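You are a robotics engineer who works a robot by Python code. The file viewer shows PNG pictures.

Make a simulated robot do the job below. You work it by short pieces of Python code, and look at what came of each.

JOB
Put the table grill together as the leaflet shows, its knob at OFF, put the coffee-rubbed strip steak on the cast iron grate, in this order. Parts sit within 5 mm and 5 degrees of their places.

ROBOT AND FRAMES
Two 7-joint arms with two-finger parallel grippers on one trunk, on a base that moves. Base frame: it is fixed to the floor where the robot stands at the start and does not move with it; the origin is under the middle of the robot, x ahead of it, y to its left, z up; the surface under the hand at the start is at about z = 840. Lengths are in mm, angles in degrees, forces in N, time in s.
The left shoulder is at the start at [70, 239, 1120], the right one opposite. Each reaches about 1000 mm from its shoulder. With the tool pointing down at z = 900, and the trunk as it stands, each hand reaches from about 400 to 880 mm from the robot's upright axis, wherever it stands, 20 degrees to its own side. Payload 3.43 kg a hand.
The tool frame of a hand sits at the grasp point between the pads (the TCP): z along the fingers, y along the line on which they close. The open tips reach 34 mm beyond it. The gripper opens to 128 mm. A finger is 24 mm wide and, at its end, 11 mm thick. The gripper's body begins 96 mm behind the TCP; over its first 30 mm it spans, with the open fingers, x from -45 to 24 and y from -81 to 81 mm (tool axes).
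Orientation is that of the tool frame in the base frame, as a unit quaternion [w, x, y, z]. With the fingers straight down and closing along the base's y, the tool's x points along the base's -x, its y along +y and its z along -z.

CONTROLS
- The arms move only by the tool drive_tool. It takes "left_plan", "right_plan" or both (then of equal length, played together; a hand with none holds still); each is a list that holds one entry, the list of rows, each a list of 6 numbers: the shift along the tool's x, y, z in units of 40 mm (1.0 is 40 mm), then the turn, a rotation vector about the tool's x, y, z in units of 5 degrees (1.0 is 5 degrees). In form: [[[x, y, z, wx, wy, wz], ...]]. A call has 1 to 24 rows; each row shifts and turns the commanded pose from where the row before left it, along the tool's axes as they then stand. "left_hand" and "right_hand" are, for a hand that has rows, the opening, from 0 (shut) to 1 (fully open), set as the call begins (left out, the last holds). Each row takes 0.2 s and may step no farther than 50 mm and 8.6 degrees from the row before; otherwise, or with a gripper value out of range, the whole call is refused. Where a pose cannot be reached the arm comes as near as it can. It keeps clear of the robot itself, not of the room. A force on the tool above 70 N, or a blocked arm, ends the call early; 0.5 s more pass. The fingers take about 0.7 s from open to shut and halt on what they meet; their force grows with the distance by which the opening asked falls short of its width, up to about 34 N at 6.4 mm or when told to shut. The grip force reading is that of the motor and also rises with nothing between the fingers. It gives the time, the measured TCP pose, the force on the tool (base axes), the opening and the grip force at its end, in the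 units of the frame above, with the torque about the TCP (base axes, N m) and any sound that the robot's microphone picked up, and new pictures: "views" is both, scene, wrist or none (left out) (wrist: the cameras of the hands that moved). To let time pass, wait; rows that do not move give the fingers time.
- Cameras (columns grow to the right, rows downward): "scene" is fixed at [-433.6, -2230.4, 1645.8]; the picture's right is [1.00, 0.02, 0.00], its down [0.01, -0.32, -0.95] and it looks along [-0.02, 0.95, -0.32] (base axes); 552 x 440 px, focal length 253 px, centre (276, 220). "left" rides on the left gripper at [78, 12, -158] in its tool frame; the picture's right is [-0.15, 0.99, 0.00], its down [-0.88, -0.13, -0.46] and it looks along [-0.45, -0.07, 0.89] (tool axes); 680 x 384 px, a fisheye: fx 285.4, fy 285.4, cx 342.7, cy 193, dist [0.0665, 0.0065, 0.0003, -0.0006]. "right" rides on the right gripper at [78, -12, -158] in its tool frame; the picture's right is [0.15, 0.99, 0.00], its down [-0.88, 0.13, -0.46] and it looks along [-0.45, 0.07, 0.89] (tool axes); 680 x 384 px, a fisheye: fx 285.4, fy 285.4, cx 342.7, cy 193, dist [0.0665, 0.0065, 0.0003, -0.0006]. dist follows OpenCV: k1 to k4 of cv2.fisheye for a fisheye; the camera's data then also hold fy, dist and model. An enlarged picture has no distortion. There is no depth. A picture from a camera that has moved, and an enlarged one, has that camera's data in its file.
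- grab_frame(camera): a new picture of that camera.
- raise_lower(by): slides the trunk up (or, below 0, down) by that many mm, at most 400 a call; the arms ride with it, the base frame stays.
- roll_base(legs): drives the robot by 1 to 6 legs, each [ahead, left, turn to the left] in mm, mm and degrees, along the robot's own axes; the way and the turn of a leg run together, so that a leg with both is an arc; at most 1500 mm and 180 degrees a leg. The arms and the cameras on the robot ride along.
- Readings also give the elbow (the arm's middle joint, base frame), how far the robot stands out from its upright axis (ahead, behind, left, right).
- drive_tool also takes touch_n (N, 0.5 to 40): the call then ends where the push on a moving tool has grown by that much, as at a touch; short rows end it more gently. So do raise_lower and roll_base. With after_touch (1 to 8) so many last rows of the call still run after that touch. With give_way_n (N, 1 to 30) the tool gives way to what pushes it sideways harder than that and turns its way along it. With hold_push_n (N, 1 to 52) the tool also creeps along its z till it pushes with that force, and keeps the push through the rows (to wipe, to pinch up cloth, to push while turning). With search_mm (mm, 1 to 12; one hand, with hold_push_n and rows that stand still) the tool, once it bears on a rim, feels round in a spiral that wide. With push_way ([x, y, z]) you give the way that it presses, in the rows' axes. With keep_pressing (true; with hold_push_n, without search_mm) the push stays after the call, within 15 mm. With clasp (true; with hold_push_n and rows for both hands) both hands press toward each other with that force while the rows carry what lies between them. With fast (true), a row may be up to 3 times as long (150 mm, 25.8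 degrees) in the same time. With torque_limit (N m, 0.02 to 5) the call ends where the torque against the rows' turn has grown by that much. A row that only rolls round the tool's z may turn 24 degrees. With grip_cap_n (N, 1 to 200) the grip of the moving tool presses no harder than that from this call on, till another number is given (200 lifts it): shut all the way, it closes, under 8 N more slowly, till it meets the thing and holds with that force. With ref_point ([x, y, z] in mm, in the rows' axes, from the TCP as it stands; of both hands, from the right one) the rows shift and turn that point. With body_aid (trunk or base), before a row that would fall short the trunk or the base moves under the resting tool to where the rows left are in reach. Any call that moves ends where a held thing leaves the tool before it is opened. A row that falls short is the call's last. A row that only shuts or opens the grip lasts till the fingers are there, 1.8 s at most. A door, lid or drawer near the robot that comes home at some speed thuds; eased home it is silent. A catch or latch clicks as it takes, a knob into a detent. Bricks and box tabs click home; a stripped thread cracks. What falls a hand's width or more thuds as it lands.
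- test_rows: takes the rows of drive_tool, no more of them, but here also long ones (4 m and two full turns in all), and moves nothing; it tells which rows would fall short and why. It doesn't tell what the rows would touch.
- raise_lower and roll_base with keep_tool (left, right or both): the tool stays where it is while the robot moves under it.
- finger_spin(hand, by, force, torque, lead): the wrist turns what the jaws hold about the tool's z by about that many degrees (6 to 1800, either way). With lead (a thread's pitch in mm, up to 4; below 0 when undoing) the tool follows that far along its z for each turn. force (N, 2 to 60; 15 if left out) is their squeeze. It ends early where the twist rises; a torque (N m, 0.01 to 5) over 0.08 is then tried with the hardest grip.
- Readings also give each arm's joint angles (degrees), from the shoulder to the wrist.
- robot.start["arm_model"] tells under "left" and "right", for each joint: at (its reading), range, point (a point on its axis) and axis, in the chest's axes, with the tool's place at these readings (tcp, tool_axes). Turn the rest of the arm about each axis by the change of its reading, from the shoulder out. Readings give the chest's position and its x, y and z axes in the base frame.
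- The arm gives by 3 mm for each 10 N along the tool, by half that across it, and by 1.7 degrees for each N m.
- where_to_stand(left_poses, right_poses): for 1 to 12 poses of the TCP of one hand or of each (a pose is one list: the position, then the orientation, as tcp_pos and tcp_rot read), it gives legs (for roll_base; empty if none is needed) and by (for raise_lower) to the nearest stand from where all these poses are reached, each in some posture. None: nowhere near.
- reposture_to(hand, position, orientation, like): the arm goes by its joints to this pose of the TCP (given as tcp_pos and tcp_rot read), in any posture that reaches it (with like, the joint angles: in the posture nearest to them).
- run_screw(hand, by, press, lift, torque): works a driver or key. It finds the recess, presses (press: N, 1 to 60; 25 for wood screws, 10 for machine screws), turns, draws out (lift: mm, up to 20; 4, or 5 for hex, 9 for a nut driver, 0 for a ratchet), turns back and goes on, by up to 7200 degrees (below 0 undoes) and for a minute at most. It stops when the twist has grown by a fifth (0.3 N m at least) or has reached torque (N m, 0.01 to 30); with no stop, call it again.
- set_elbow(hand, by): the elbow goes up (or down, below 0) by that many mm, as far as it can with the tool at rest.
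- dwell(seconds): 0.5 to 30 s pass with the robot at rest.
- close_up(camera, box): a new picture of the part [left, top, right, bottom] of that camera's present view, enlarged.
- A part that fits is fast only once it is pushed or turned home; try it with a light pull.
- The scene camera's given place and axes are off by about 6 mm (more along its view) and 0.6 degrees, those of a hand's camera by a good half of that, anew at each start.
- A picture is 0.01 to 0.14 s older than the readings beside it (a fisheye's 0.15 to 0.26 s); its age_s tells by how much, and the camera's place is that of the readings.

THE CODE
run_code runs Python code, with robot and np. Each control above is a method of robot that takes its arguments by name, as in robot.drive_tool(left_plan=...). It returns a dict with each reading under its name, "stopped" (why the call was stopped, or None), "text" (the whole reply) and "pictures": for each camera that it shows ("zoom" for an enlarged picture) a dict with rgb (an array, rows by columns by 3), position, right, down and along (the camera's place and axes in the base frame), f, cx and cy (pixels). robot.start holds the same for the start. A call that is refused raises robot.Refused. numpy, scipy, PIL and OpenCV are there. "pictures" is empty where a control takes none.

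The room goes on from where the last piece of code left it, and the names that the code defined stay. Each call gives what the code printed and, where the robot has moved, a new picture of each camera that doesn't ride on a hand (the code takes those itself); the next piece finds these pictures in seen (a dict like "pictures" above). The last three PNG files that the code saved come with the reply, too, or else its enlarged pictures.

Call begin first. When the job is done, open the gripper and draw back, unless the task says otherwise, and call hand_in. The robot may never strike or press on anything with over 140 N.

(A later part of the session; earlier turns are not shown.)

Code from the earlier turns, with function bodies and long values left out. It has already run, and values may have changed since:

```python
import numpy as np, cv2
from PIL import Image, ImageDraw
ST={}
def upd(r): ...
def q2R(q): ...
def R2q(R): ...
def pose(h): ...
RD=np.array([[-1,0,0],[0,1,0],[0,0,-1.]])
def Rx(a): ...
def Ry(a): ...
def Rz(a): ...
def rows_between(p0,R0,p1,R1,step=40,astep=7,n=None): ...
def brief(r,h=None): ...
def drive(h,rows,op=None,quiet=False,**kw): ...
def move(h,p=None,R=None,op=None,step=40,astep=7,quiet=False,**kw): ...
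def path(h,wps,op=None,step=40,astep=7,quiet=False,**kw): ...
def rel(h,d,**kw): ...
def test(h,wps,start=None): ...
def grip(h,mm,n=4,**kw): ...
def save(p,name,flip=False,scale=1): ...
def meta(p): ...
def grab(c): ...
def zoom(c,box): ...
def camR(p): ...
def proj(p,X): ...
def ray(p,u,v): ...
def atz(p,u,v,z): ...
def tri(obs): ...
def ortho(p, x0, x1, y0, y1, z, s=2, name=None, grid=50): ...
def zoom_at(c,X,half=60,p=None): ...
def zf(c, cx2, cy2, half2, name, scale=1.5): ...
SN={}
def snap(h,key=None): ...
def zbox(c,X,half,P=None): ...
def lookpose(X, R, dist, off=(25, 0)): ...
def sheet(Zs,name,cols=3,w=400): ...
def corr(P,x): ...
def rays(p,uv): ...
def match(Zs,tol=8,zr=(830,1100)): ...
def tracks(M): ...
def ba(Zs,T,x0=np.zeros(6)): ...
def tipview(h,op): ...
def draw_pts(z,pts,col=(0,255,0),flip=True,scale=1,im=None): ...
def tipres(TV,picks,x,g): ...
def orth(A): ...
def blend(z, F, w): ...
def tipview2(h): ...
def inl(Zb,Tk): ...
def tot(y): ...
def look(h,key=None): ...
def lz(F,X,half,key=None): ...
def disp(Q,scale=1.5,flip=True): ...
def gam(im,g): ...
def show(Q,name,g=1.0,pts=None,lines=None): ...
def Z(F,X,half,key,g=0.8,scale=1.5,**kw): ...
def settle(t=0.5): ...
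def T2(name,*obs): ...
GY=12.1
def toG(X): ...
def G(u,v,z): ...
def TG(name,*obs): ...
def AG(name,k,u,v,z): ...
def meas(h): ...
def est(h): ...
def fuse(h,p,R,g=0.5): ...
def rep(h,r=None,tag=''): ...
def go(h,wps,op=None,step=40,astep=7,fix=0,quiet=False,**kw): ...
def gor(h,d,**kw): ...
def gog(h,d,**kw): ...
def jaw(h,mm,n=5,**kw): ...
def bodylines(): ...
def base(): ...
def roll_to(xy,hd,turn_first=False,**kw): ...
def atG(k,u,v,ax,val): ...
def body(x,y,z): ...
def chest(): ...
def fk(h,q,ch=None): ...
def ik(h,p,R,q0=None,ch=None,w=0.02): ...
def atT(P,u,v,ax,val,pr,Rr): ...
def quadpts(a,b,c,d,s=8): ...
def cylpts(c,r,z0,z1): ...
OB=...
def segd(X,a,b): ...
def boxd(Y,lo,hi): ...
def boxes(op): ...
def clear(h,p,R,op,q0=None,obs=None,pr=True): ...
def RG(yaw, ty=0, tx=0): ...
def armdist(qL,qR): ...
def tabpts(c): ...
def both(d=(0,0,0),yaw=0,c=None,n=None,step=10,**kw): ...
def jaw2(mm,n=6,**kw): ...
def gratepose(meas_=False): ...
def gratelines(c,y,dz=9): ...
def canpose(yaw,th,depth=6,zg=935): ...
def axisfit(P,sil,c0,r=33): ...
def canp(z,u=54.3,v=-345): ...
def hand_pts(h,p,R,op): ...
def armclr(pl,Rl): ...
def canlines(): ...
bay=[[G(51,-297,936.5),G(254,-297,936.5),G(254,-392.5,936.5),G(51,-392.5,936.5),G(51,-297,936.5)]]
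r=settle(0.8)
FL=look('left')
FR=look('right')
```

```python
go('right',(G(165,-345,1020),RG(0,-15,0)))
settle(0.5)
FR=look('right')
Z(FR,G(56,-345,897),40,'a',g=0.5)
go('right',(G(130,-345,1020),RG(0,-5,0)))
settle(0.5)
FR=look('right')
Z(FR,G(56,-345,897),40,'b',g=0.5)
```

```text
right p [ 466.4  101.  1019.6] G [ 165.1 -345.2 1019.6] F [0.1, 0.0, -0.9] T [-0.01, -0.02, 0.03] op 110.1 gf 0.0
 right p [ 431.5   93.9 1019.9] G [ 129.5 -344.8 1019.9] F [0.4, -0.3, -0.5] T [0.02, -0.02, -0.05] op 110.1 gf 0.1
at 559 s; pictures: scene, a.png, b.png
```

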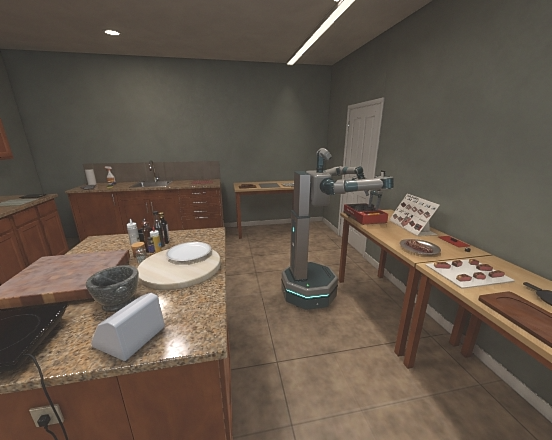

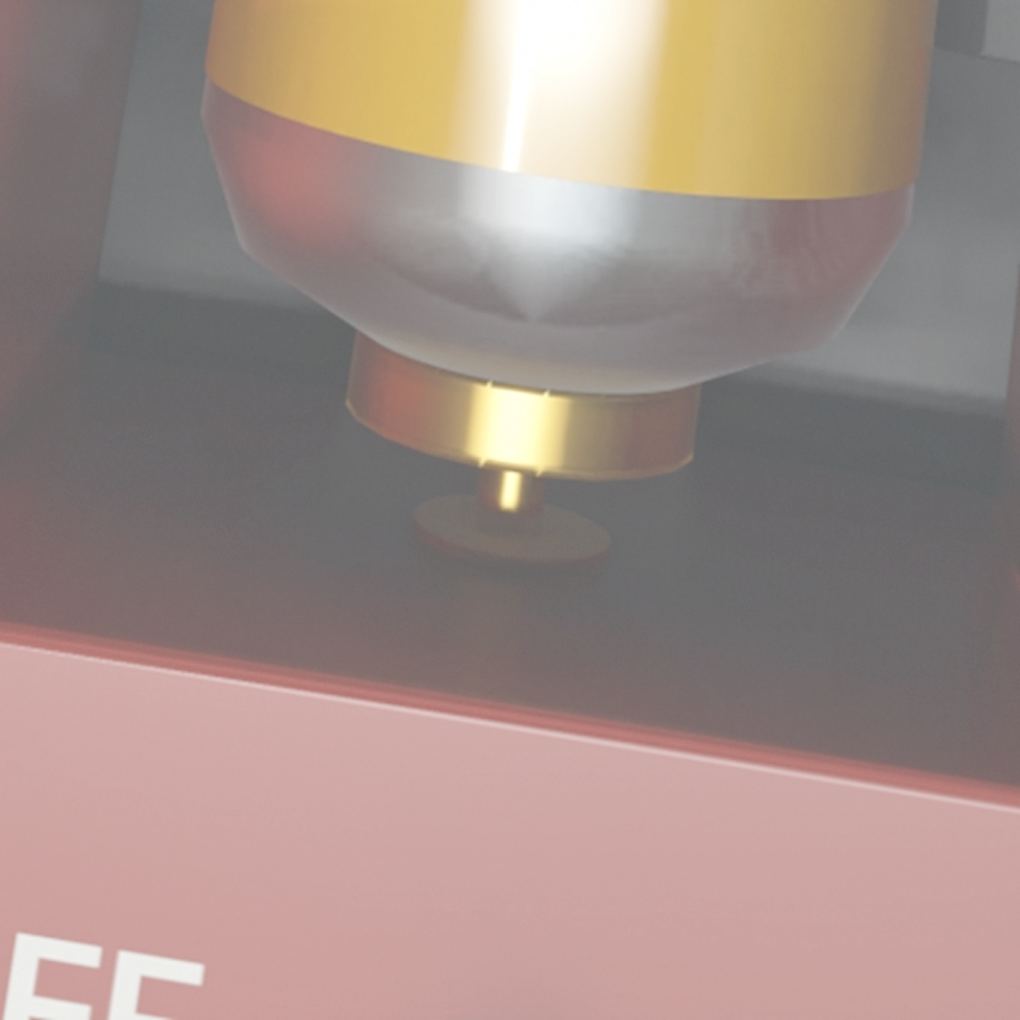

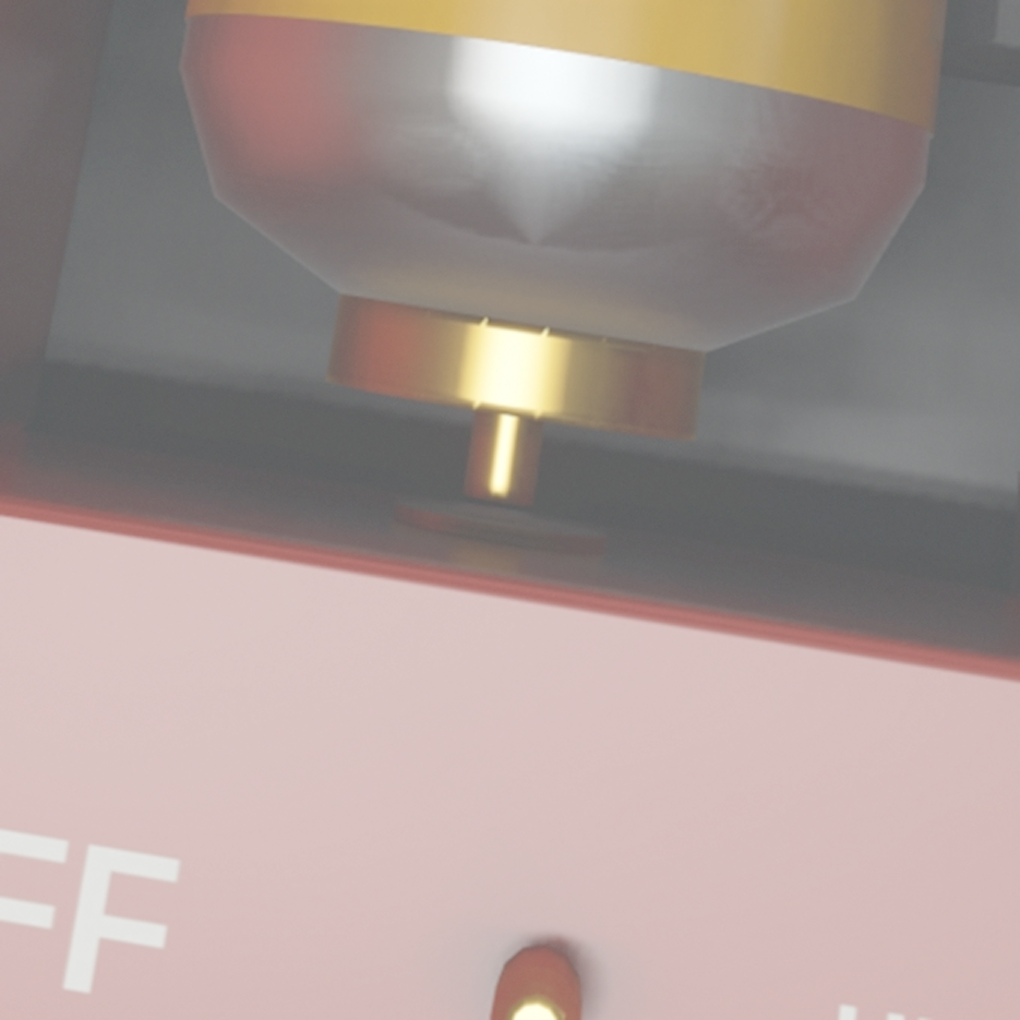

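```python
go('left',[(G(120,-60,1160),None),(G(22,48,1200),Rz(GY)@Ry(-10)@RD)],op=128)
Rv=RG(0,40,0)
pv=G(230,-520,1060)
print(clear('right',pv,Rv,128)[1])
go('right',[(G(130,-400,1080),RG(0,10,0)),(pv,Rv)],op=128)
settle(0.5)
FR=look('right'); show(disp(FR,2),'c.png')
```

```text
left p [ 244.5  456.3 1199.5] G [  22.6   48.7 1199.5] F [0.0, 0.4, 0.7] T [-0.01, 0.01, 0.0] op 128.2 gf 0.0
[ 230. -520. 1060.] ikerr 0.0 [99, 60, -99, 121, -123, 69, -112] {'leaf': ('tip-', 153), 'strut': ('tip-', 155), 'can': ('tip-', 531), 'grill': ('tip+', 101), 'plate': ('tip-', 295), 'meat': ('upper', 499), 'wall': ('tip+', 369), 'table': ('tip+', np.float64(186.2))}
{'leaf': ('tip-', 153), 'strut': ('tip-', 155), 'can': ('tip-', 531), 'grill': ('tip+', 101), 'plate': ('tip-', 295), 'meat': ('upper', 499), 'wall': ('tip+', 369), 'table': ('tip+', np.float64(186.2))}
 right p [ 565.9  -56.1 1060.7] G [ 229.5 -519.7 1060.7] F [0.5, 0.1, -0.2] T [0.04, 0.01, 0.03] op 128.1 gf 0.0
at 564 s; pictures: scene, c.png
```

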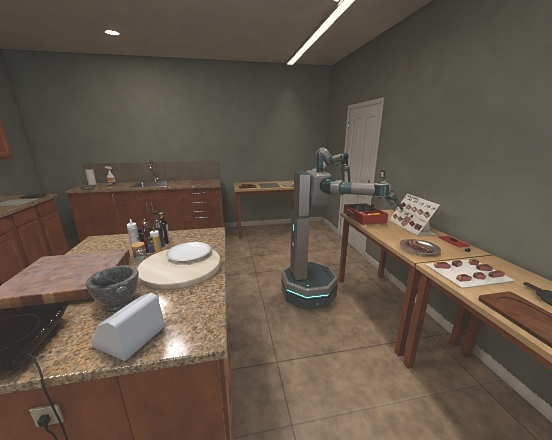

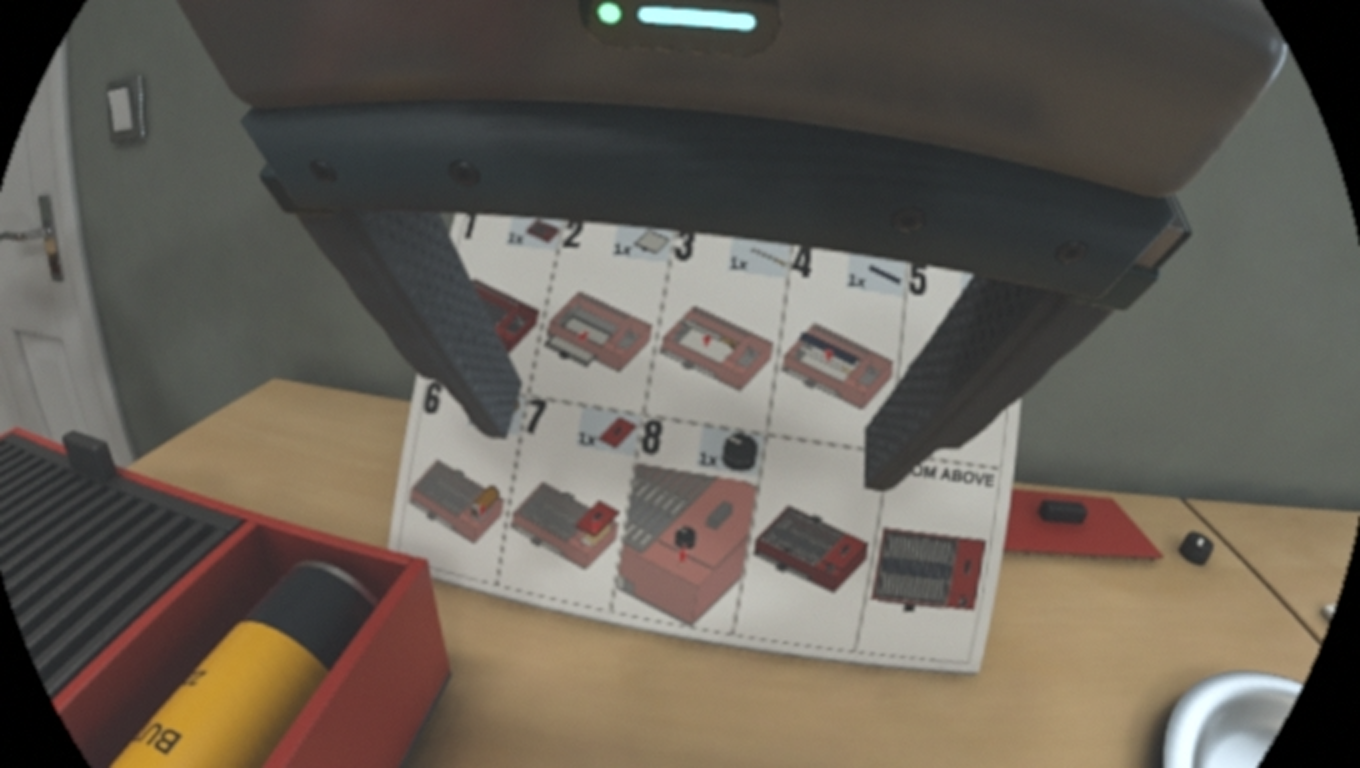

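```python
Q=disp(FR,2)
def on_leaf(Q,u,v):
    a=G(338,-311,840); n=np.cross(G(317,-731,840)-a,G(488,-318,1107)-a); 
    X0=atz(Q,u,v,900); c=np.array(Q['position']); d=X0-c
    return c+d*((a-c)@n)/(d@n)
Z(FR,on_leaf(Q,575,500),42,'a',g=0.9); Z(FR,on_leaf(Q,690,525),48,'b',g=0.9); Z(FR,on_leaf(Q,930,570),36,'c',g=0.8)
```

```text
at 564 s; pictures: a.png, b.png, c.png
```

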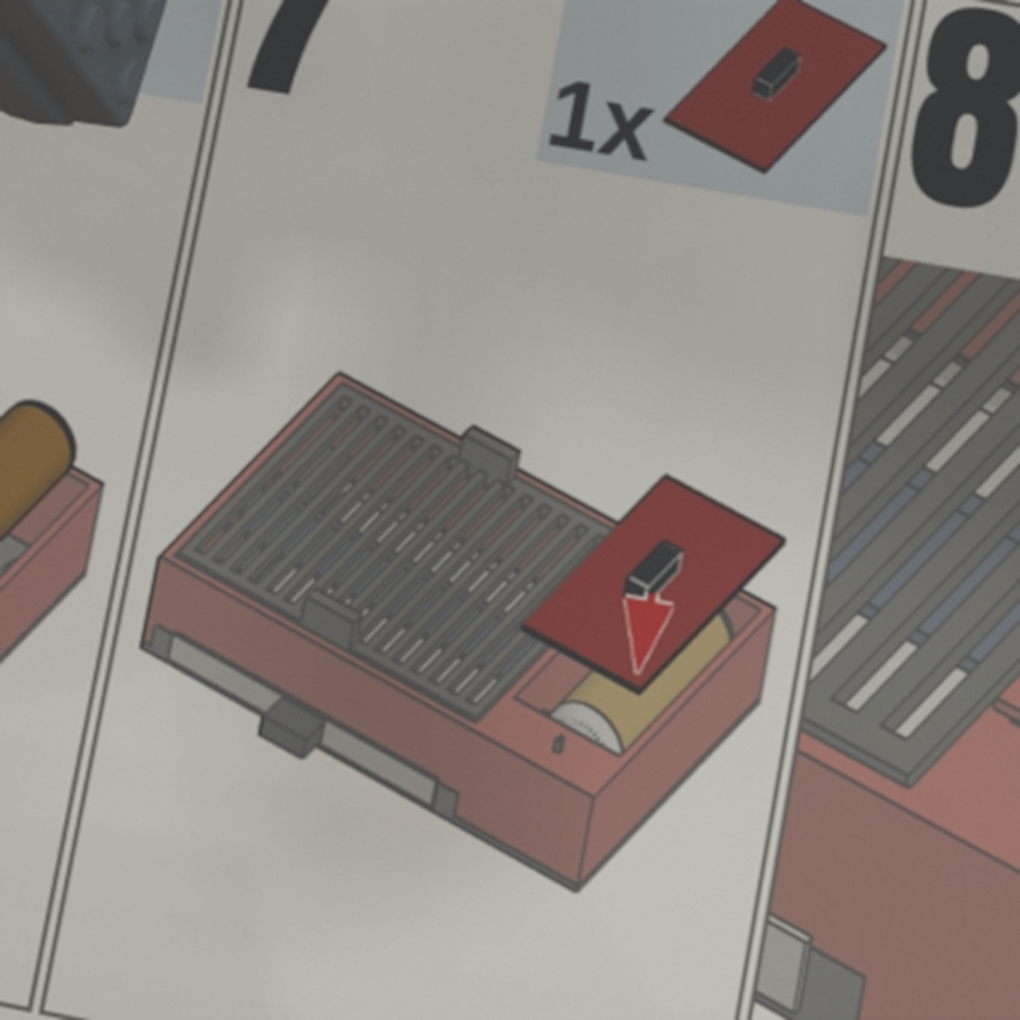

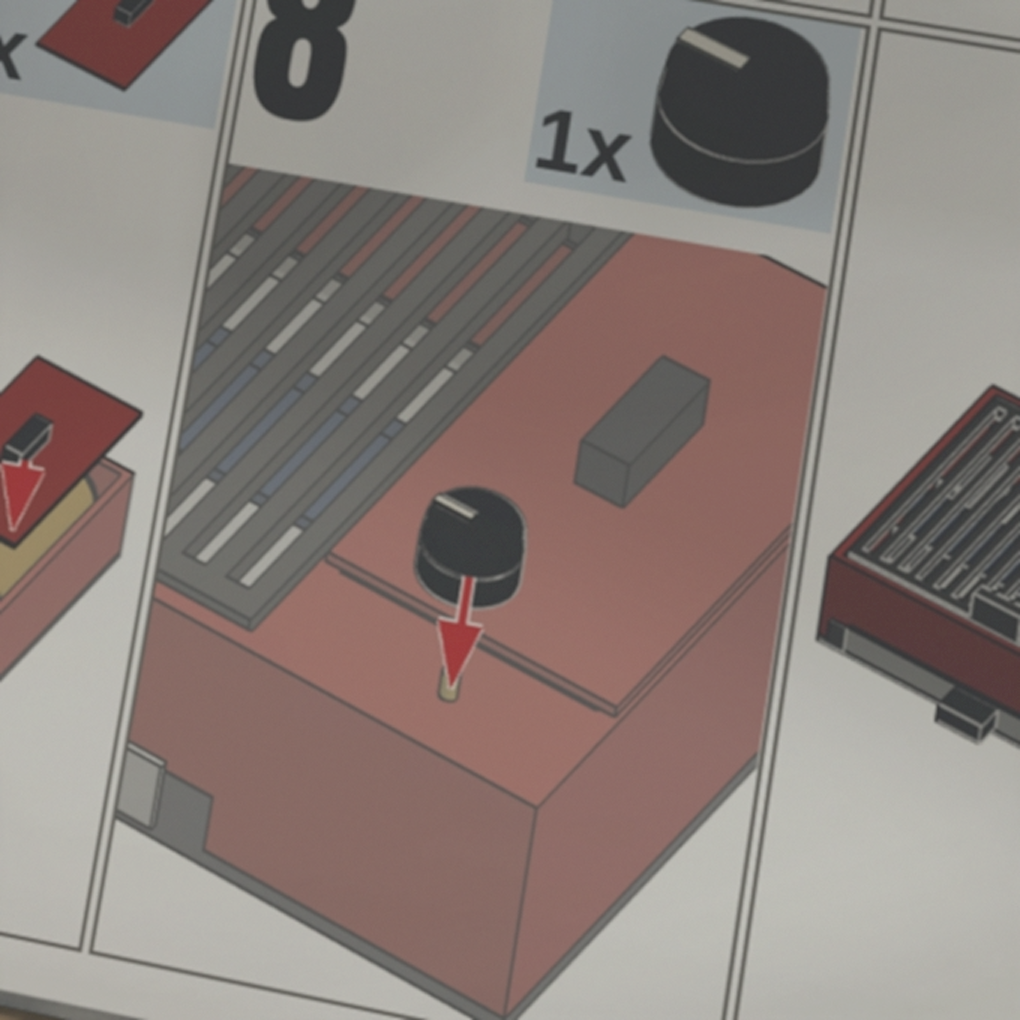

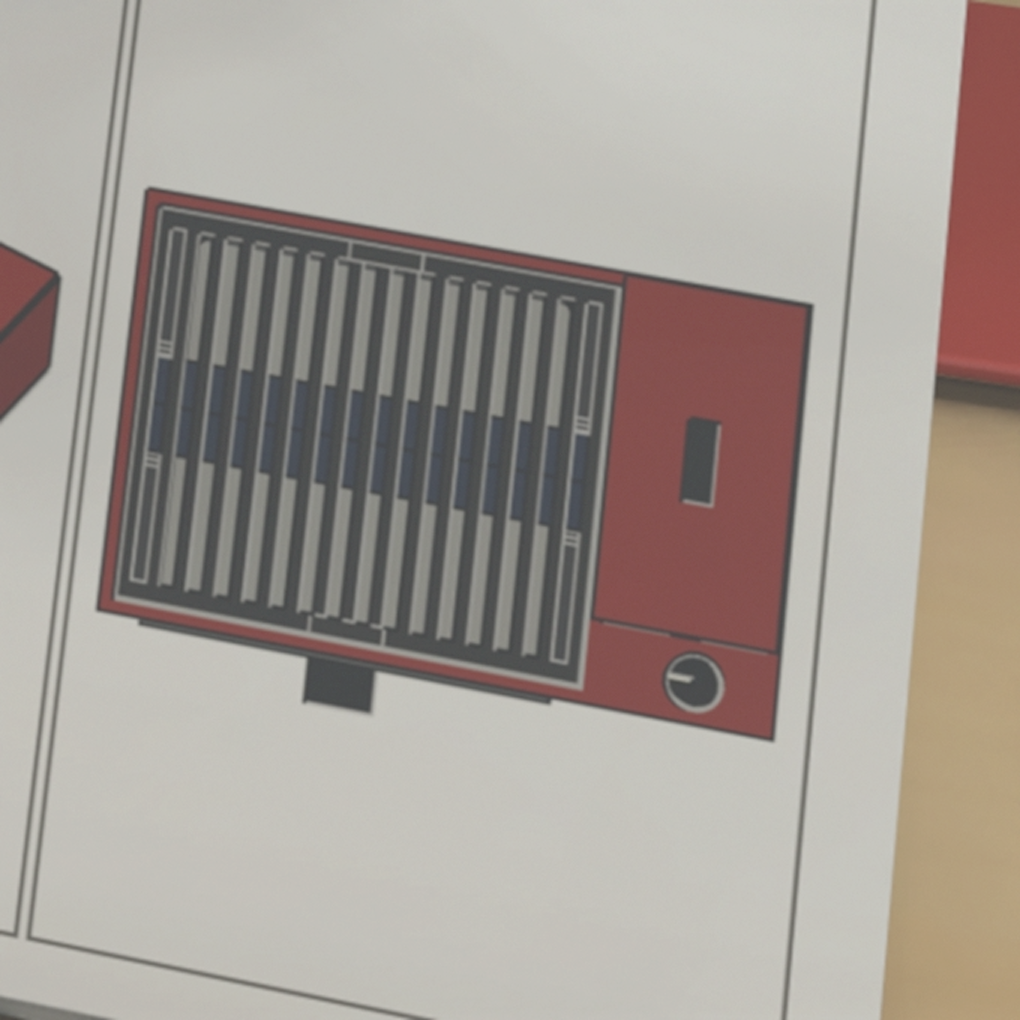

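```python
import cv2
H=cv2.getPerspectiveTransform(np.float32([[148,189],[811,305],[773,739],[99,609]]),np.float32([[260,0],[260,-401],[0,-401],[0,0]]))
for n,p in dict(cbl=(625,275),cfl=(594,618),cfr=(777,653),h1=(689,418),h2=(720,422),h3=(713,506),h4=(682,501),knob=(695,683),mark0=(669,675),mark1=(693,679),gr_fr=(583,689),gr_bl=(161,207)).items():
    q=H@[p[0],p[1],1]; print(n,np.round(q[:2]/q[2],1))
print(OB.keys(), base(), ST['chest position'])
```

```text
cbl [ 258.5 -290.8]
cfl [  50.6 -291.9]
cfr [  50.4 -399. ]
h1 [ 179.3 -336.1]
h2 [ 180.3 -354.3]
h3 [ 129.7 -354.7]
h4 [ 129.3 -336.5]
knob [  23.8 -353.6]
mark0 [  25.6 -338.2]
mark1 [  25.9 -352.2]
gr_fr [   7.8 -289.5]
gr_bl [250.3  -9.2]
dict_keys(['leaf', 'strut', 'can', 'grill', 'plate', 'meat']) [-140.6  121.5   11.9] [-134.6, 120.2, 1225.1]
at 564 s; pictures: none, as the robot has not moved
```

```python
OB.pop('can',None)
go('right',(G(60,-480,1170),RG(0,10,0)))
r=roll_to(G(-420,-712,0)[:2],GY)
print(ST['stands out'])
```

```text
right p [ 391.3  -52.5 1169.2] G [  59.5 -479.5 1169.2] F [-0.2, -0.1, 0.5] T [-0.01, 0.01, -0.01] op 128.1 gf 0.0
base [ -23.4 -382.7   12.9] G [-415.2  -715.45    0.  ]
 left p [ 356.7  -42.5 1199.1] G [  27.8 -462.4 1199.1] F [-0.3, 0.4, -0.6] T [0.04, -0.01, 0.02] op 128.2 gf 0.1
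 right p [ 510.  -550.7 1168.1] G [  71.2 -991.5 1168.1] F [-0.4, 0.1, -0.1] T [-0.03, 0.0, -0.01] op 128.1 gf 0.1
[511.0, 299.0, 640.0, 652.0]
at 570 s; pictures: scene
```

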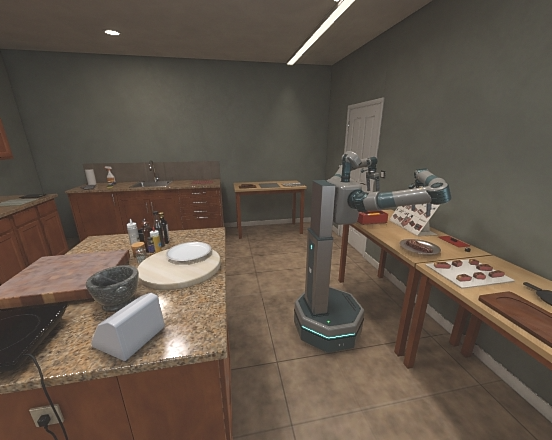

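```python
r=roll_to(G(-320,-712,0)[:2],GY)
q=None
for p,R in [(G(300,-950,1080),RG(-45,0,0)),(G(450,-920,1020),RG(-90,0,0)),(G(520,-892,960),RG(-90,0,0)),(G(520,-892,885),RG(-90,0,0))]:
    q,o=clear('right',p,R,50,q)
print(test('right',[(G(300,-950,1080),RG(-45,0,0)),(G(450,-920,1020),RG(-90,0,0)),(G(520,-892,960),RG(-90,0,0)),(G(520,-892,885),RG(-90,0,0))]))
```

```text
base [  68.4 -360.4   11.8] G [-320.76 -712.88    0.  ]
 left p [ 453.4  -25.6 1199.6] G [ 125.9 -466.2 1199.6] F [0.1, 0.7, -0.5] T [0.01, 0.0, -0.03] op 128.2 gf 0.1
 right p [ 599.4 -533.9 1168.5] G [ 162.  -993.9 1168.5] F [0.5, -1.2, 0.4] T [0.01, 0.01, 0.01] op 128.1 gf 0.0
[ 300. -950. 1080.] ikerr 0.0 [107, 40, -102, 97, -77, 88, -80] {'leaf': ('tip+', 208), 'strut': ('tip+', 282), 'grill': ('tip+', 530), 'plate': ('tip+', 181), 'meat': ('tip-', 257), 'wall': ('body', 252), 'table': ('tip+', np.float64(206.0))}
[ 450. -920. 1020.] ikerr 0.0 [99, 21, -105, 57, -77, 85, -56] {'leaf': ('cam', 97), 'strut': ('cam', 234), 'grill': ('cam', 501), 'plate': ('tip-', 165), 'meat': ('tip-', 270), 'wall': ('body', 114), 'table': ('tip+', np.float64(146.0))}
[ 520. -892.  960.] ikerr 5.9 [89, -1, -104, 10, -76, 86, -80] {'leaf': ('cam', 55), 'strut': ('cam', 191), 'grill': ('cam', 482), 'plate': ('tip-', 196), 'meat': ('tip-', 281), 'wall': ('body', 44), 'table': ('tip+', np.float64(86.0))}
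[ 520. -892.  885.] ikerr 11.0 [83, -1, -105, 10, -76, 79, -80] {'leaf': ('cam', 61), 'strut': ('cam', 162), 'grill': ('cam', 461), 'plate': ('fing-', 183), 'meat': ('body', 263), 'wall': ('body', 44), 'table': ('tip+', np.float64(11.0))}
6 rows: right hand would fall short: row 5, 6 (row 5: the arm is stretched; short by 9.0 mm and 0.0 degrees; no clear posture reaches the last pose from here; it does with the base 100.0 mm ahead and 0.0 to the left; it does with the tool turned by [25.0, -16.0, 0.0] degrees about the base axes; with body_aid the robot looks for a place from which the rows are in reach)
{'stopped': None, 'text': 'right hand would fall short: row 5, 6 (row 5: the arm is stretched; short by 9.0 mm and 0.0 degrees; no clear posture reaches the last pose from here; it does with the base 100.0 mm ahead and 0.0 to the left; it does with the tool turned by [25.0, -16.0, 0.0] degrees about the base axes; with body_aid the robot looks for a place from which the rows are in reach)', 'right hand would fall short': 'row 5, 6 (row 5: the arm is stretched; short by 9.0 mm and 0.0 degrees; no clear posture reaches the last pose from here; it does with the base 100.0 mm ahead and 0.0 to the left; it does with the tool turned by [25.0, -16.0, 0.0] degrees about the base axes; with body_aid the robot looks for a place from which the rows are in reach)', 'pictures': {}}
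at 572 s; pictures: scene
```

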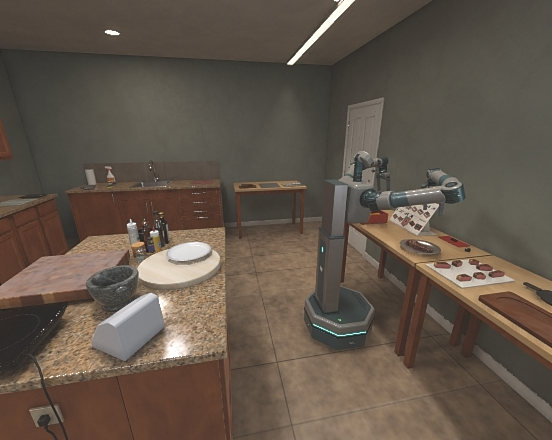

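```python
r=robot.close_up(camera='scene',box=[290,170,450,370]); Image.fromarray(gam(r['pictures']['zoom']['rgb'],0.6)).save('a.png')
FR=look('right'); show(disp(FR,2),'b.png')
```

```text
at 572 s; pictures: a.png, b.png
```

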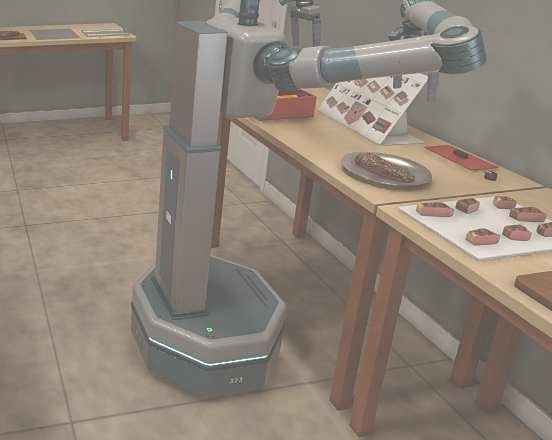

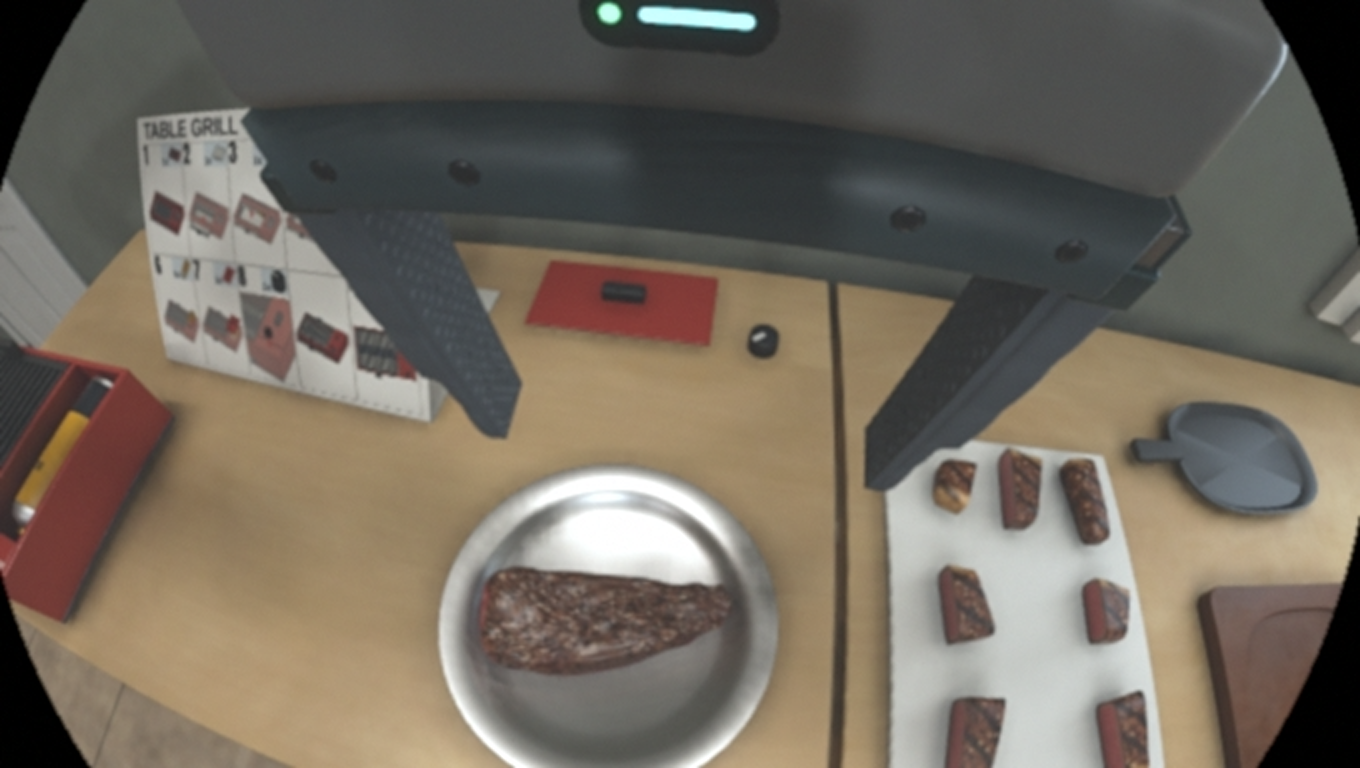

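```python
r=roll_to(G(-260,-705,0)[:2],GY)
q=None
W=[(G(300,-950,1080),RG(-45,0,0)),(G(450,-920,1020),RG(-90,0,0)),(G(520,-892,960),RG(-90,0,0)),(G(520,-892,885),RG(-90,0,0))]
for p,R in W: q,o=clear('right',p,R,50,q)
print(test('right',W)['text'])
go('right',(G(430,-900,1010),RG(0,0,0)),op=128); settle(0.5)
FR=look('right'); Z(FR,G(520,-892,850),80,'k1')
```

```text
base [ 128.9 -342.5   11.9] G [-257.86 -708.06    0.  ]
 left p [ 511.    -4.7 1199.2] G [ 186.5 -457.9 1199.2] F [0.4, 0.2, 0.1] T [-0.01, -0.03, 0.0] op 128.2 gf 0.0
 right p [ 656.8 -514.8 1169.5] G [ 222.2 -987.2 1169.5] F [1.2, 0.7, 0.5] T [0.0, 0.01, -0.02] op 128.1 gf 0.0
[ 300. -950. 1080.] ikerr 0.0 [109, 46, -102, 109, -77, 87, -73] {'leaf': ('tip+', 208), 'strut': ('tip+', 282), 'grill': ('tip+', 530), 'plate': ('tip+', 181), 'meat': ('tip-', 257), 'wall': ('body', 252), 'table': ('tip+', np.float64(206.0))}
[ 450. -920. 1020.] ikerr 0.0 [101, 29, -106, 76, -78, 83, -46] {'leaf': ('cam', 97), 'strut': ('cam', 234), 'grill': ('cam', 501), 'plate': ('tip-', 165), 'meat': ('tip-', 270), 'wall': ('body', 114), 'table': ('tip+', np.float64(146.0))}
[ 520. -892.  960.] ikerr 0.0 [94, 18, -106, 53, -78, 81, -57] {'leaf': ('cam', 55), 'strut': ('cam', 191), 'grill': ('cam', 482), 'plate': ('tip-', 196), 'meat': ('tip-', 281), 'wall': ('body', 44), 'table': ('tip+', np.float64(86.0))}
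[ 520. -892.  885.] ikerr 0.0 [88, 16, -107, 49, -80, 76, -58] {'leaf': ('cam', 61), 'strut': ('cam', 162), 'grill': ('cam', 461), 'plate': ('fing-', 183), 'meat': ('body', 263), 'wall': ('body', 44), 'table': ('tip+', np.float64(11.0))}
6 rows: every row is in reach
every row is in reach
 right p [ 842.  -386.  1009.8] G [ 430.2 -900.1 1009.8] F [0.4, 0.1, -1.4] T [0.0, 0.02, -0.02] op 128.1 gf 0.2
at 576 s; pictures: scene, k1.png
```

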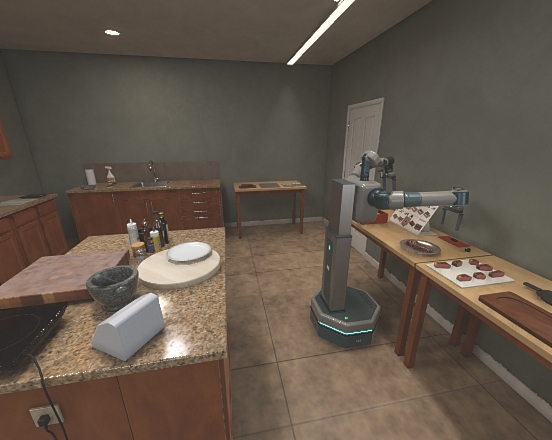

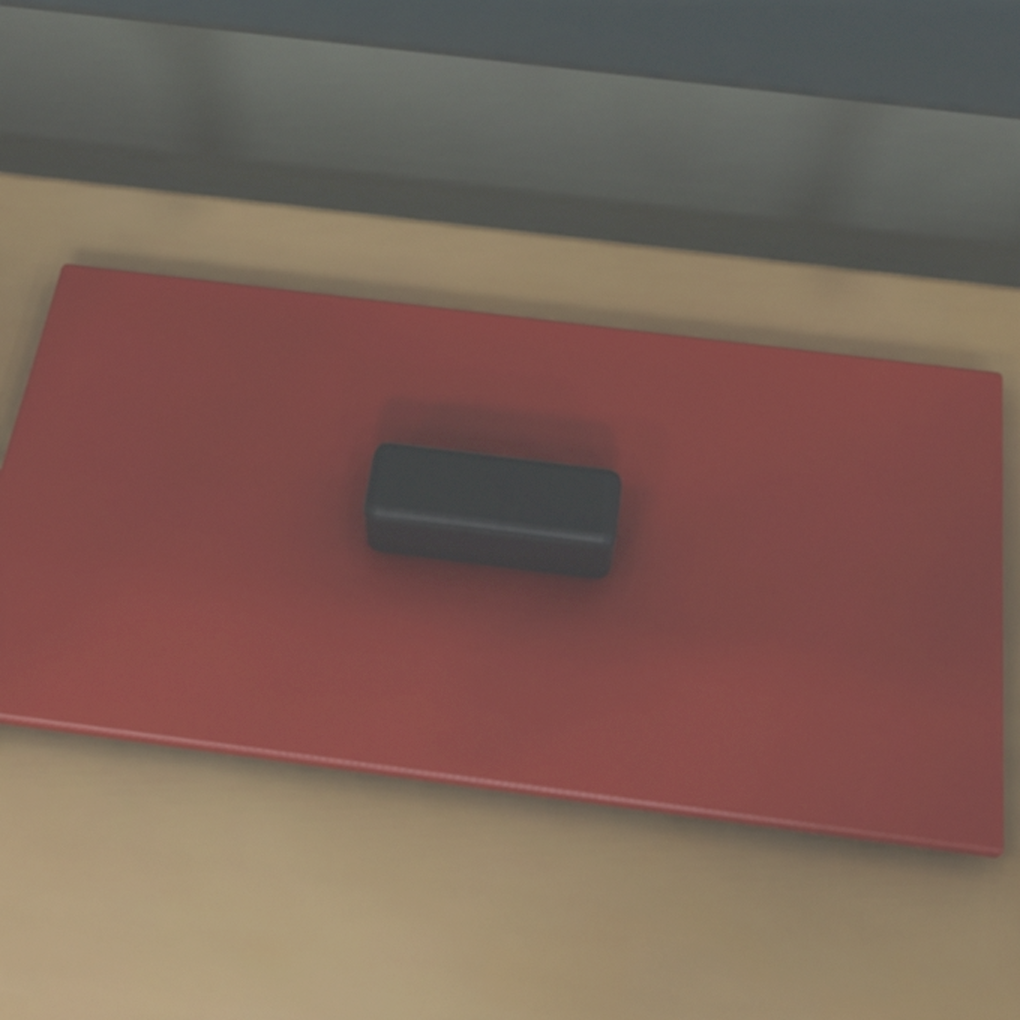

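```python
Z(FR,G(520,-892,850),100,'k1')
Z(FR,G(474,-1050,855),22,'n1',g=0.6)
go('right',[(G(470,-920,1010),RG(-45,0,0)),(G(505,-905,1000),RG(-90,0,0))],op=100); settle(0.5)
FR=look('right'); Z(FR,G(520,-892,850),115,'k2')
```

```text
right p [ 915.7 -374.6  999.6] G [ 504.7 -904.4  999.6] F [-0.1, 0.1, -0.4] T [-0.02, 0.02, 0.02] op 100.0 gf 0.1
at 581 s; pictures: scene, k1.png, n1.png, k2.png
```

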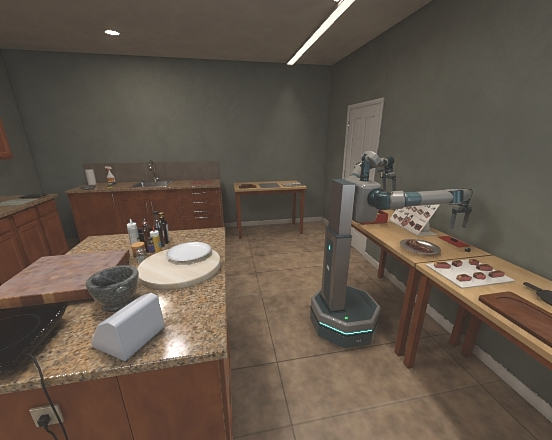

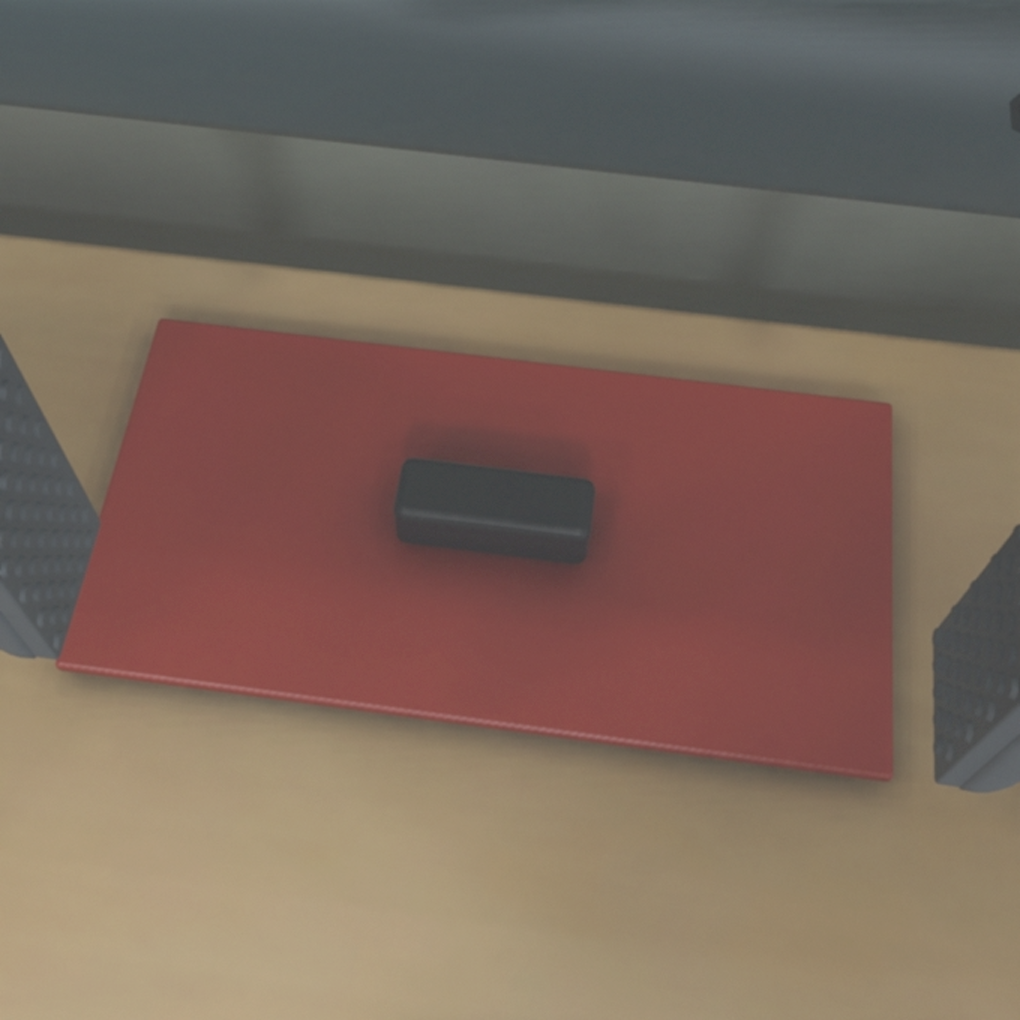

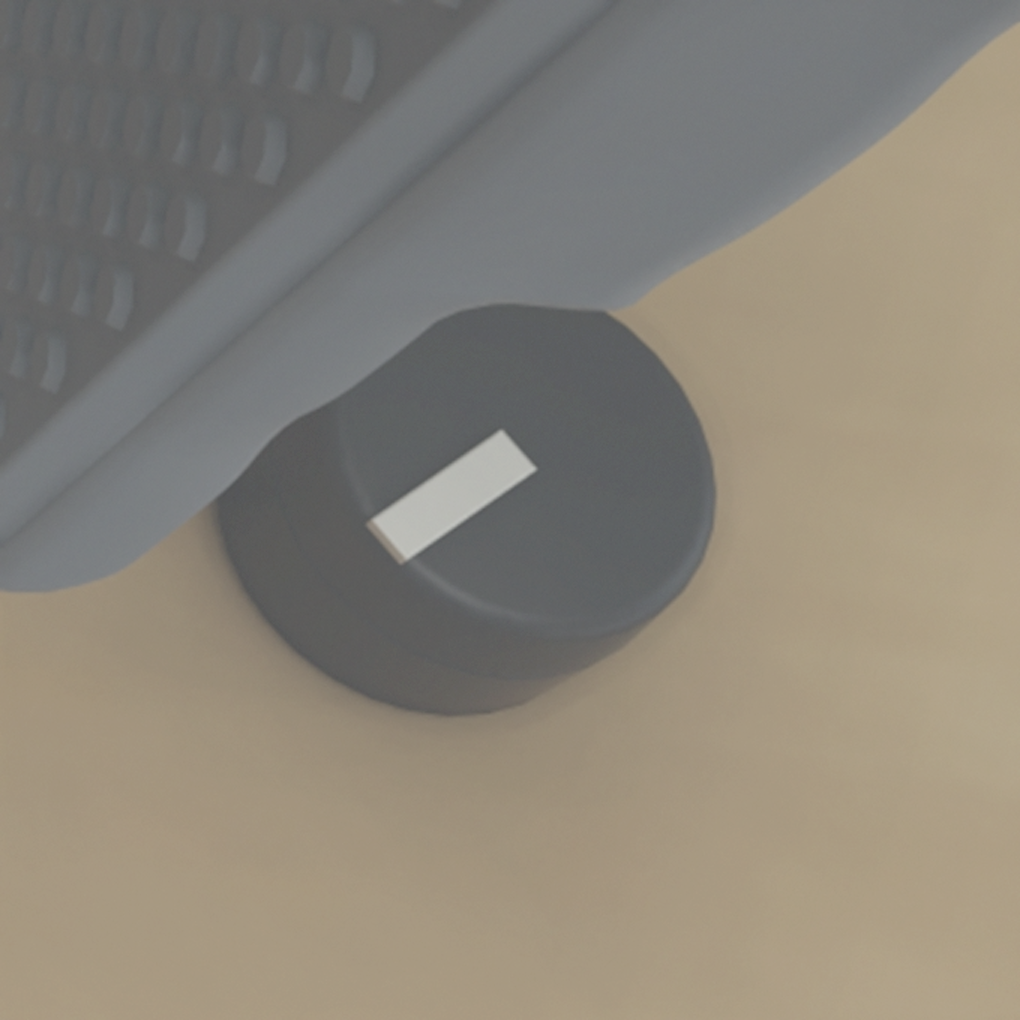

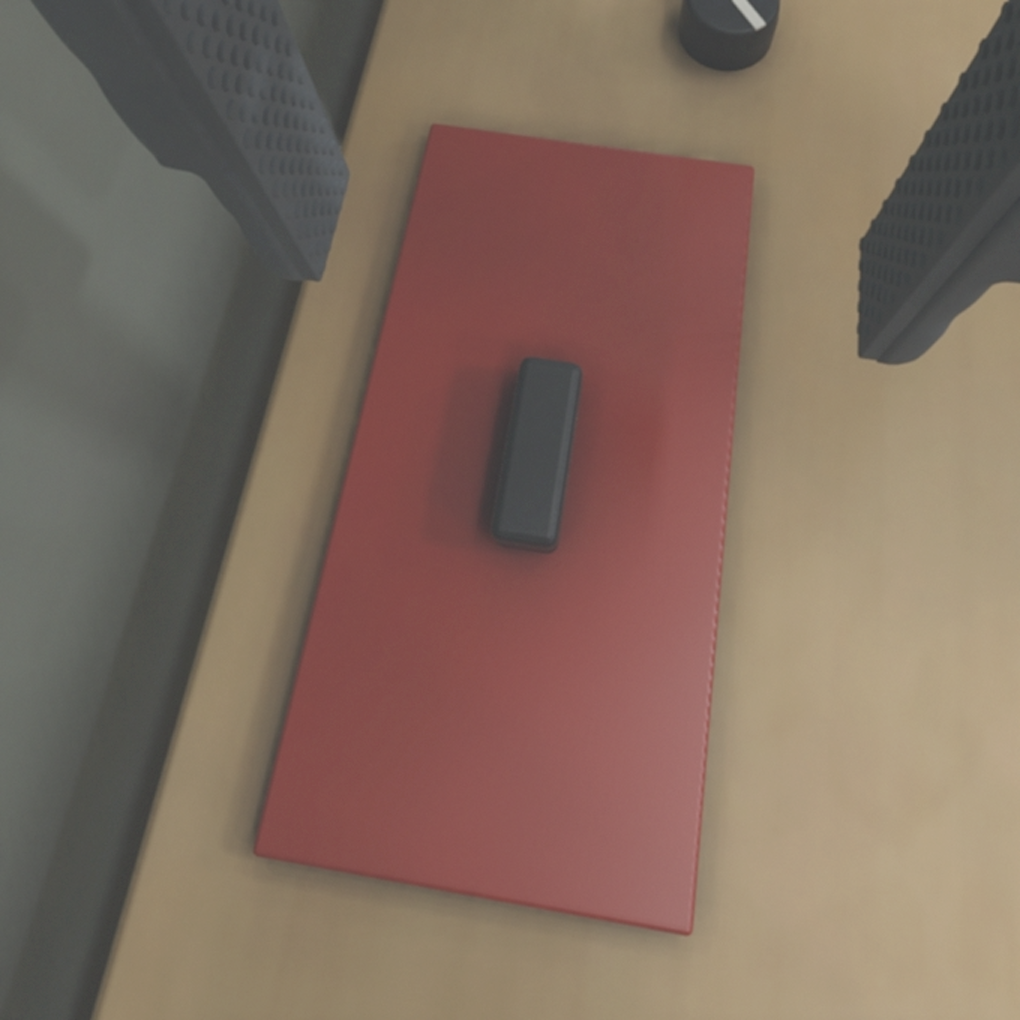

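```python
C=[TG('bl',('k1',160,319),('k2',254,853)),TG('br',('k1',892,404),('k2',432,124)),TG('fr',('k1',893,775),('k2',754,167)),TG('fl',('k1',57,663),('k2',693,934))]
Hh=[TG('hbl',('k1',405,459),('k2',496,538)),TG('hbr',('k1',594,481),('k2',524,358)),TG('hfr',('k1',591,533),('k2',581,365)),TG('hfl',('k1',396,510),('k2',557,544))]
Cg=np.array([toG(c) for c in C]); Hg=np.array([toG(c) for c in Hh])
print(Cg.mean(0),Hg.mean(0))
d=(Cg[0]-Cg[1]+Cg[3]-Cg[2])/2; print('len',np.linalg.norm(d),'ang',np.degrees(np.arctan2(d[1],d[0])))
d=(Cg[0]-Cg[3]+Cg[1]-Cg[2])/2; print('wid',np.linalg.norm(d),'ang',np.degrees(np.arctan2(d[1],d[0])))
print(atG('k1',490,553,0,Hg.mean(0)[0]-9))
```

```text
bl [ 568.2 -786.   848.2] [0.34, 0.34]
br [ 569.5 -993.   847.1] [0.5, 0.5]
fr [ 462.4 -992.5  849.2] [0.75, 0.75]
fl [ 461.5 -787.   849.8] [0.62, 0.62]
hbl [ 522.4 -865.   865.7] [0.88, 0.88]
hbr [ 523.6 -913.5  864.6] [0.64, 0.64]
hfr [ 507.6 -913.9  866.4] [1.08, 1.08]
hfl [ 506.4 -865.6  868. ] [0.8, 0.8]
[ 515.42 -889.61  848.58] [ 514.98 -889.47  866.16]
len 206.32355229542014 ang 90.31297861944097
wid 106.9598916024031 ang 0.1371451327046674
[ 505.98 -890.01  852.7 ]
at 581 s; pictures: none, as the robot has not moved
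```

```python
Rk=RG(-89.75,0,0)
go('right',(G(515.2,-889.6,925),Rk),op=45,fix=1,touch_n=4); settle(0.5)
FR=look('right'); Z(FR,G(515,-890,865),70,'a',lines=[C+[C[0]],Hh+[Hh[0]]])
```

```text
right p [ 922.6 -358.1  924.9] G [ 514.9 -889.7  924.9] F [0.6, 0.2, -0.1] T [0.0, -0.02, 0.03] op 45.0 gf 0.1
at 585 s; pictures: scene, a.png
```

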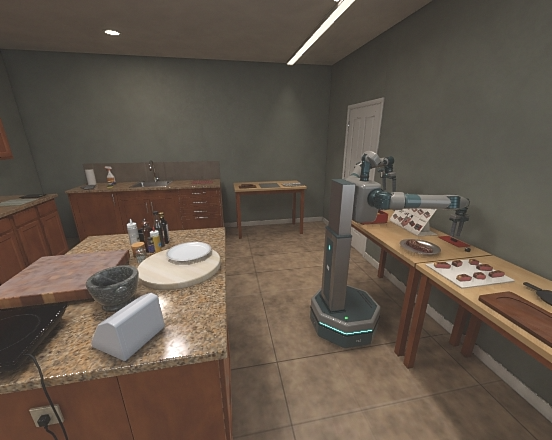

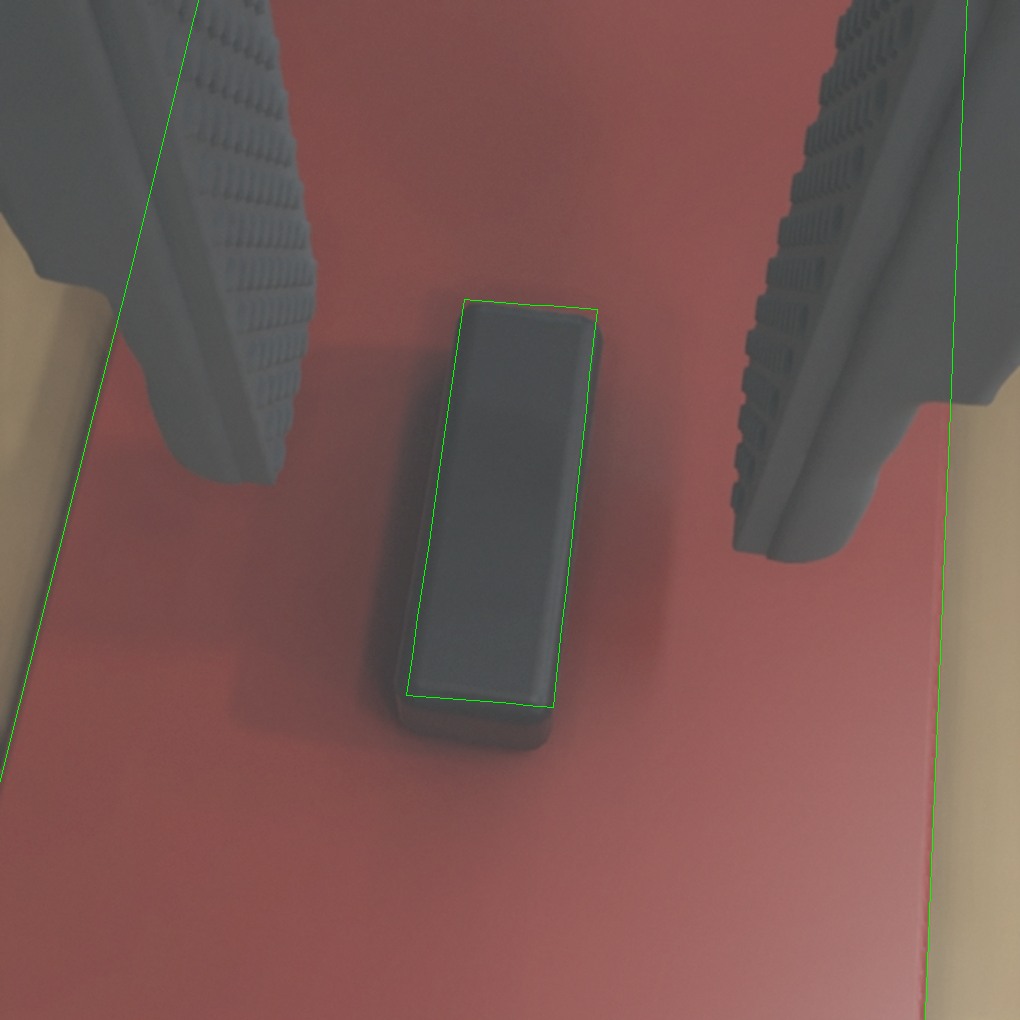

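```python
r=go('right',(G(515.3,-889.0,885.5),Rk),step=10,touch_n=3)
if not r['stopped']:
    r=jaw('right',0,n=7,grip_cap_n=200)
    pg,Rg=est('right')
    r=gog('right',(0,0,25),step=8)
    r=settle(0.6); rep('right',r)
FR=look('right'); show(disp(FR,2),'a.png')
```

```text
right p [ 922.9 -357.2  885.5] G [ 515.4 -888.9  885.5] F [0.4, -0.1, 1.3] T [-0.01, 0.0, -0.02] op 45.0 gf 0.0
jaw right p [ 922.8 -357.2  885.4] G [ 515.4 -888.9  885.4] F [0.6, -0.5, -0.3] T [0.16, -0.01, 0.0] op 17.3 gf 34.3
 right p [ 922.8 -357.5  910.4] G [ 515.3 -889.2  910.4] F [0.2, -0.3, -1.1] T [0.01, 0.06, -0.01] op 17.3 gf 33.9
 right p [ 922.8 -357.5  910.4] G [ 515.3 -889.2  910.4] F [-0.4, -0.1, -1.2] T [-0.03, 0.0, -0.01] op 17.3 gf 34.0
at 591 s; pictures: scene, a.png
```

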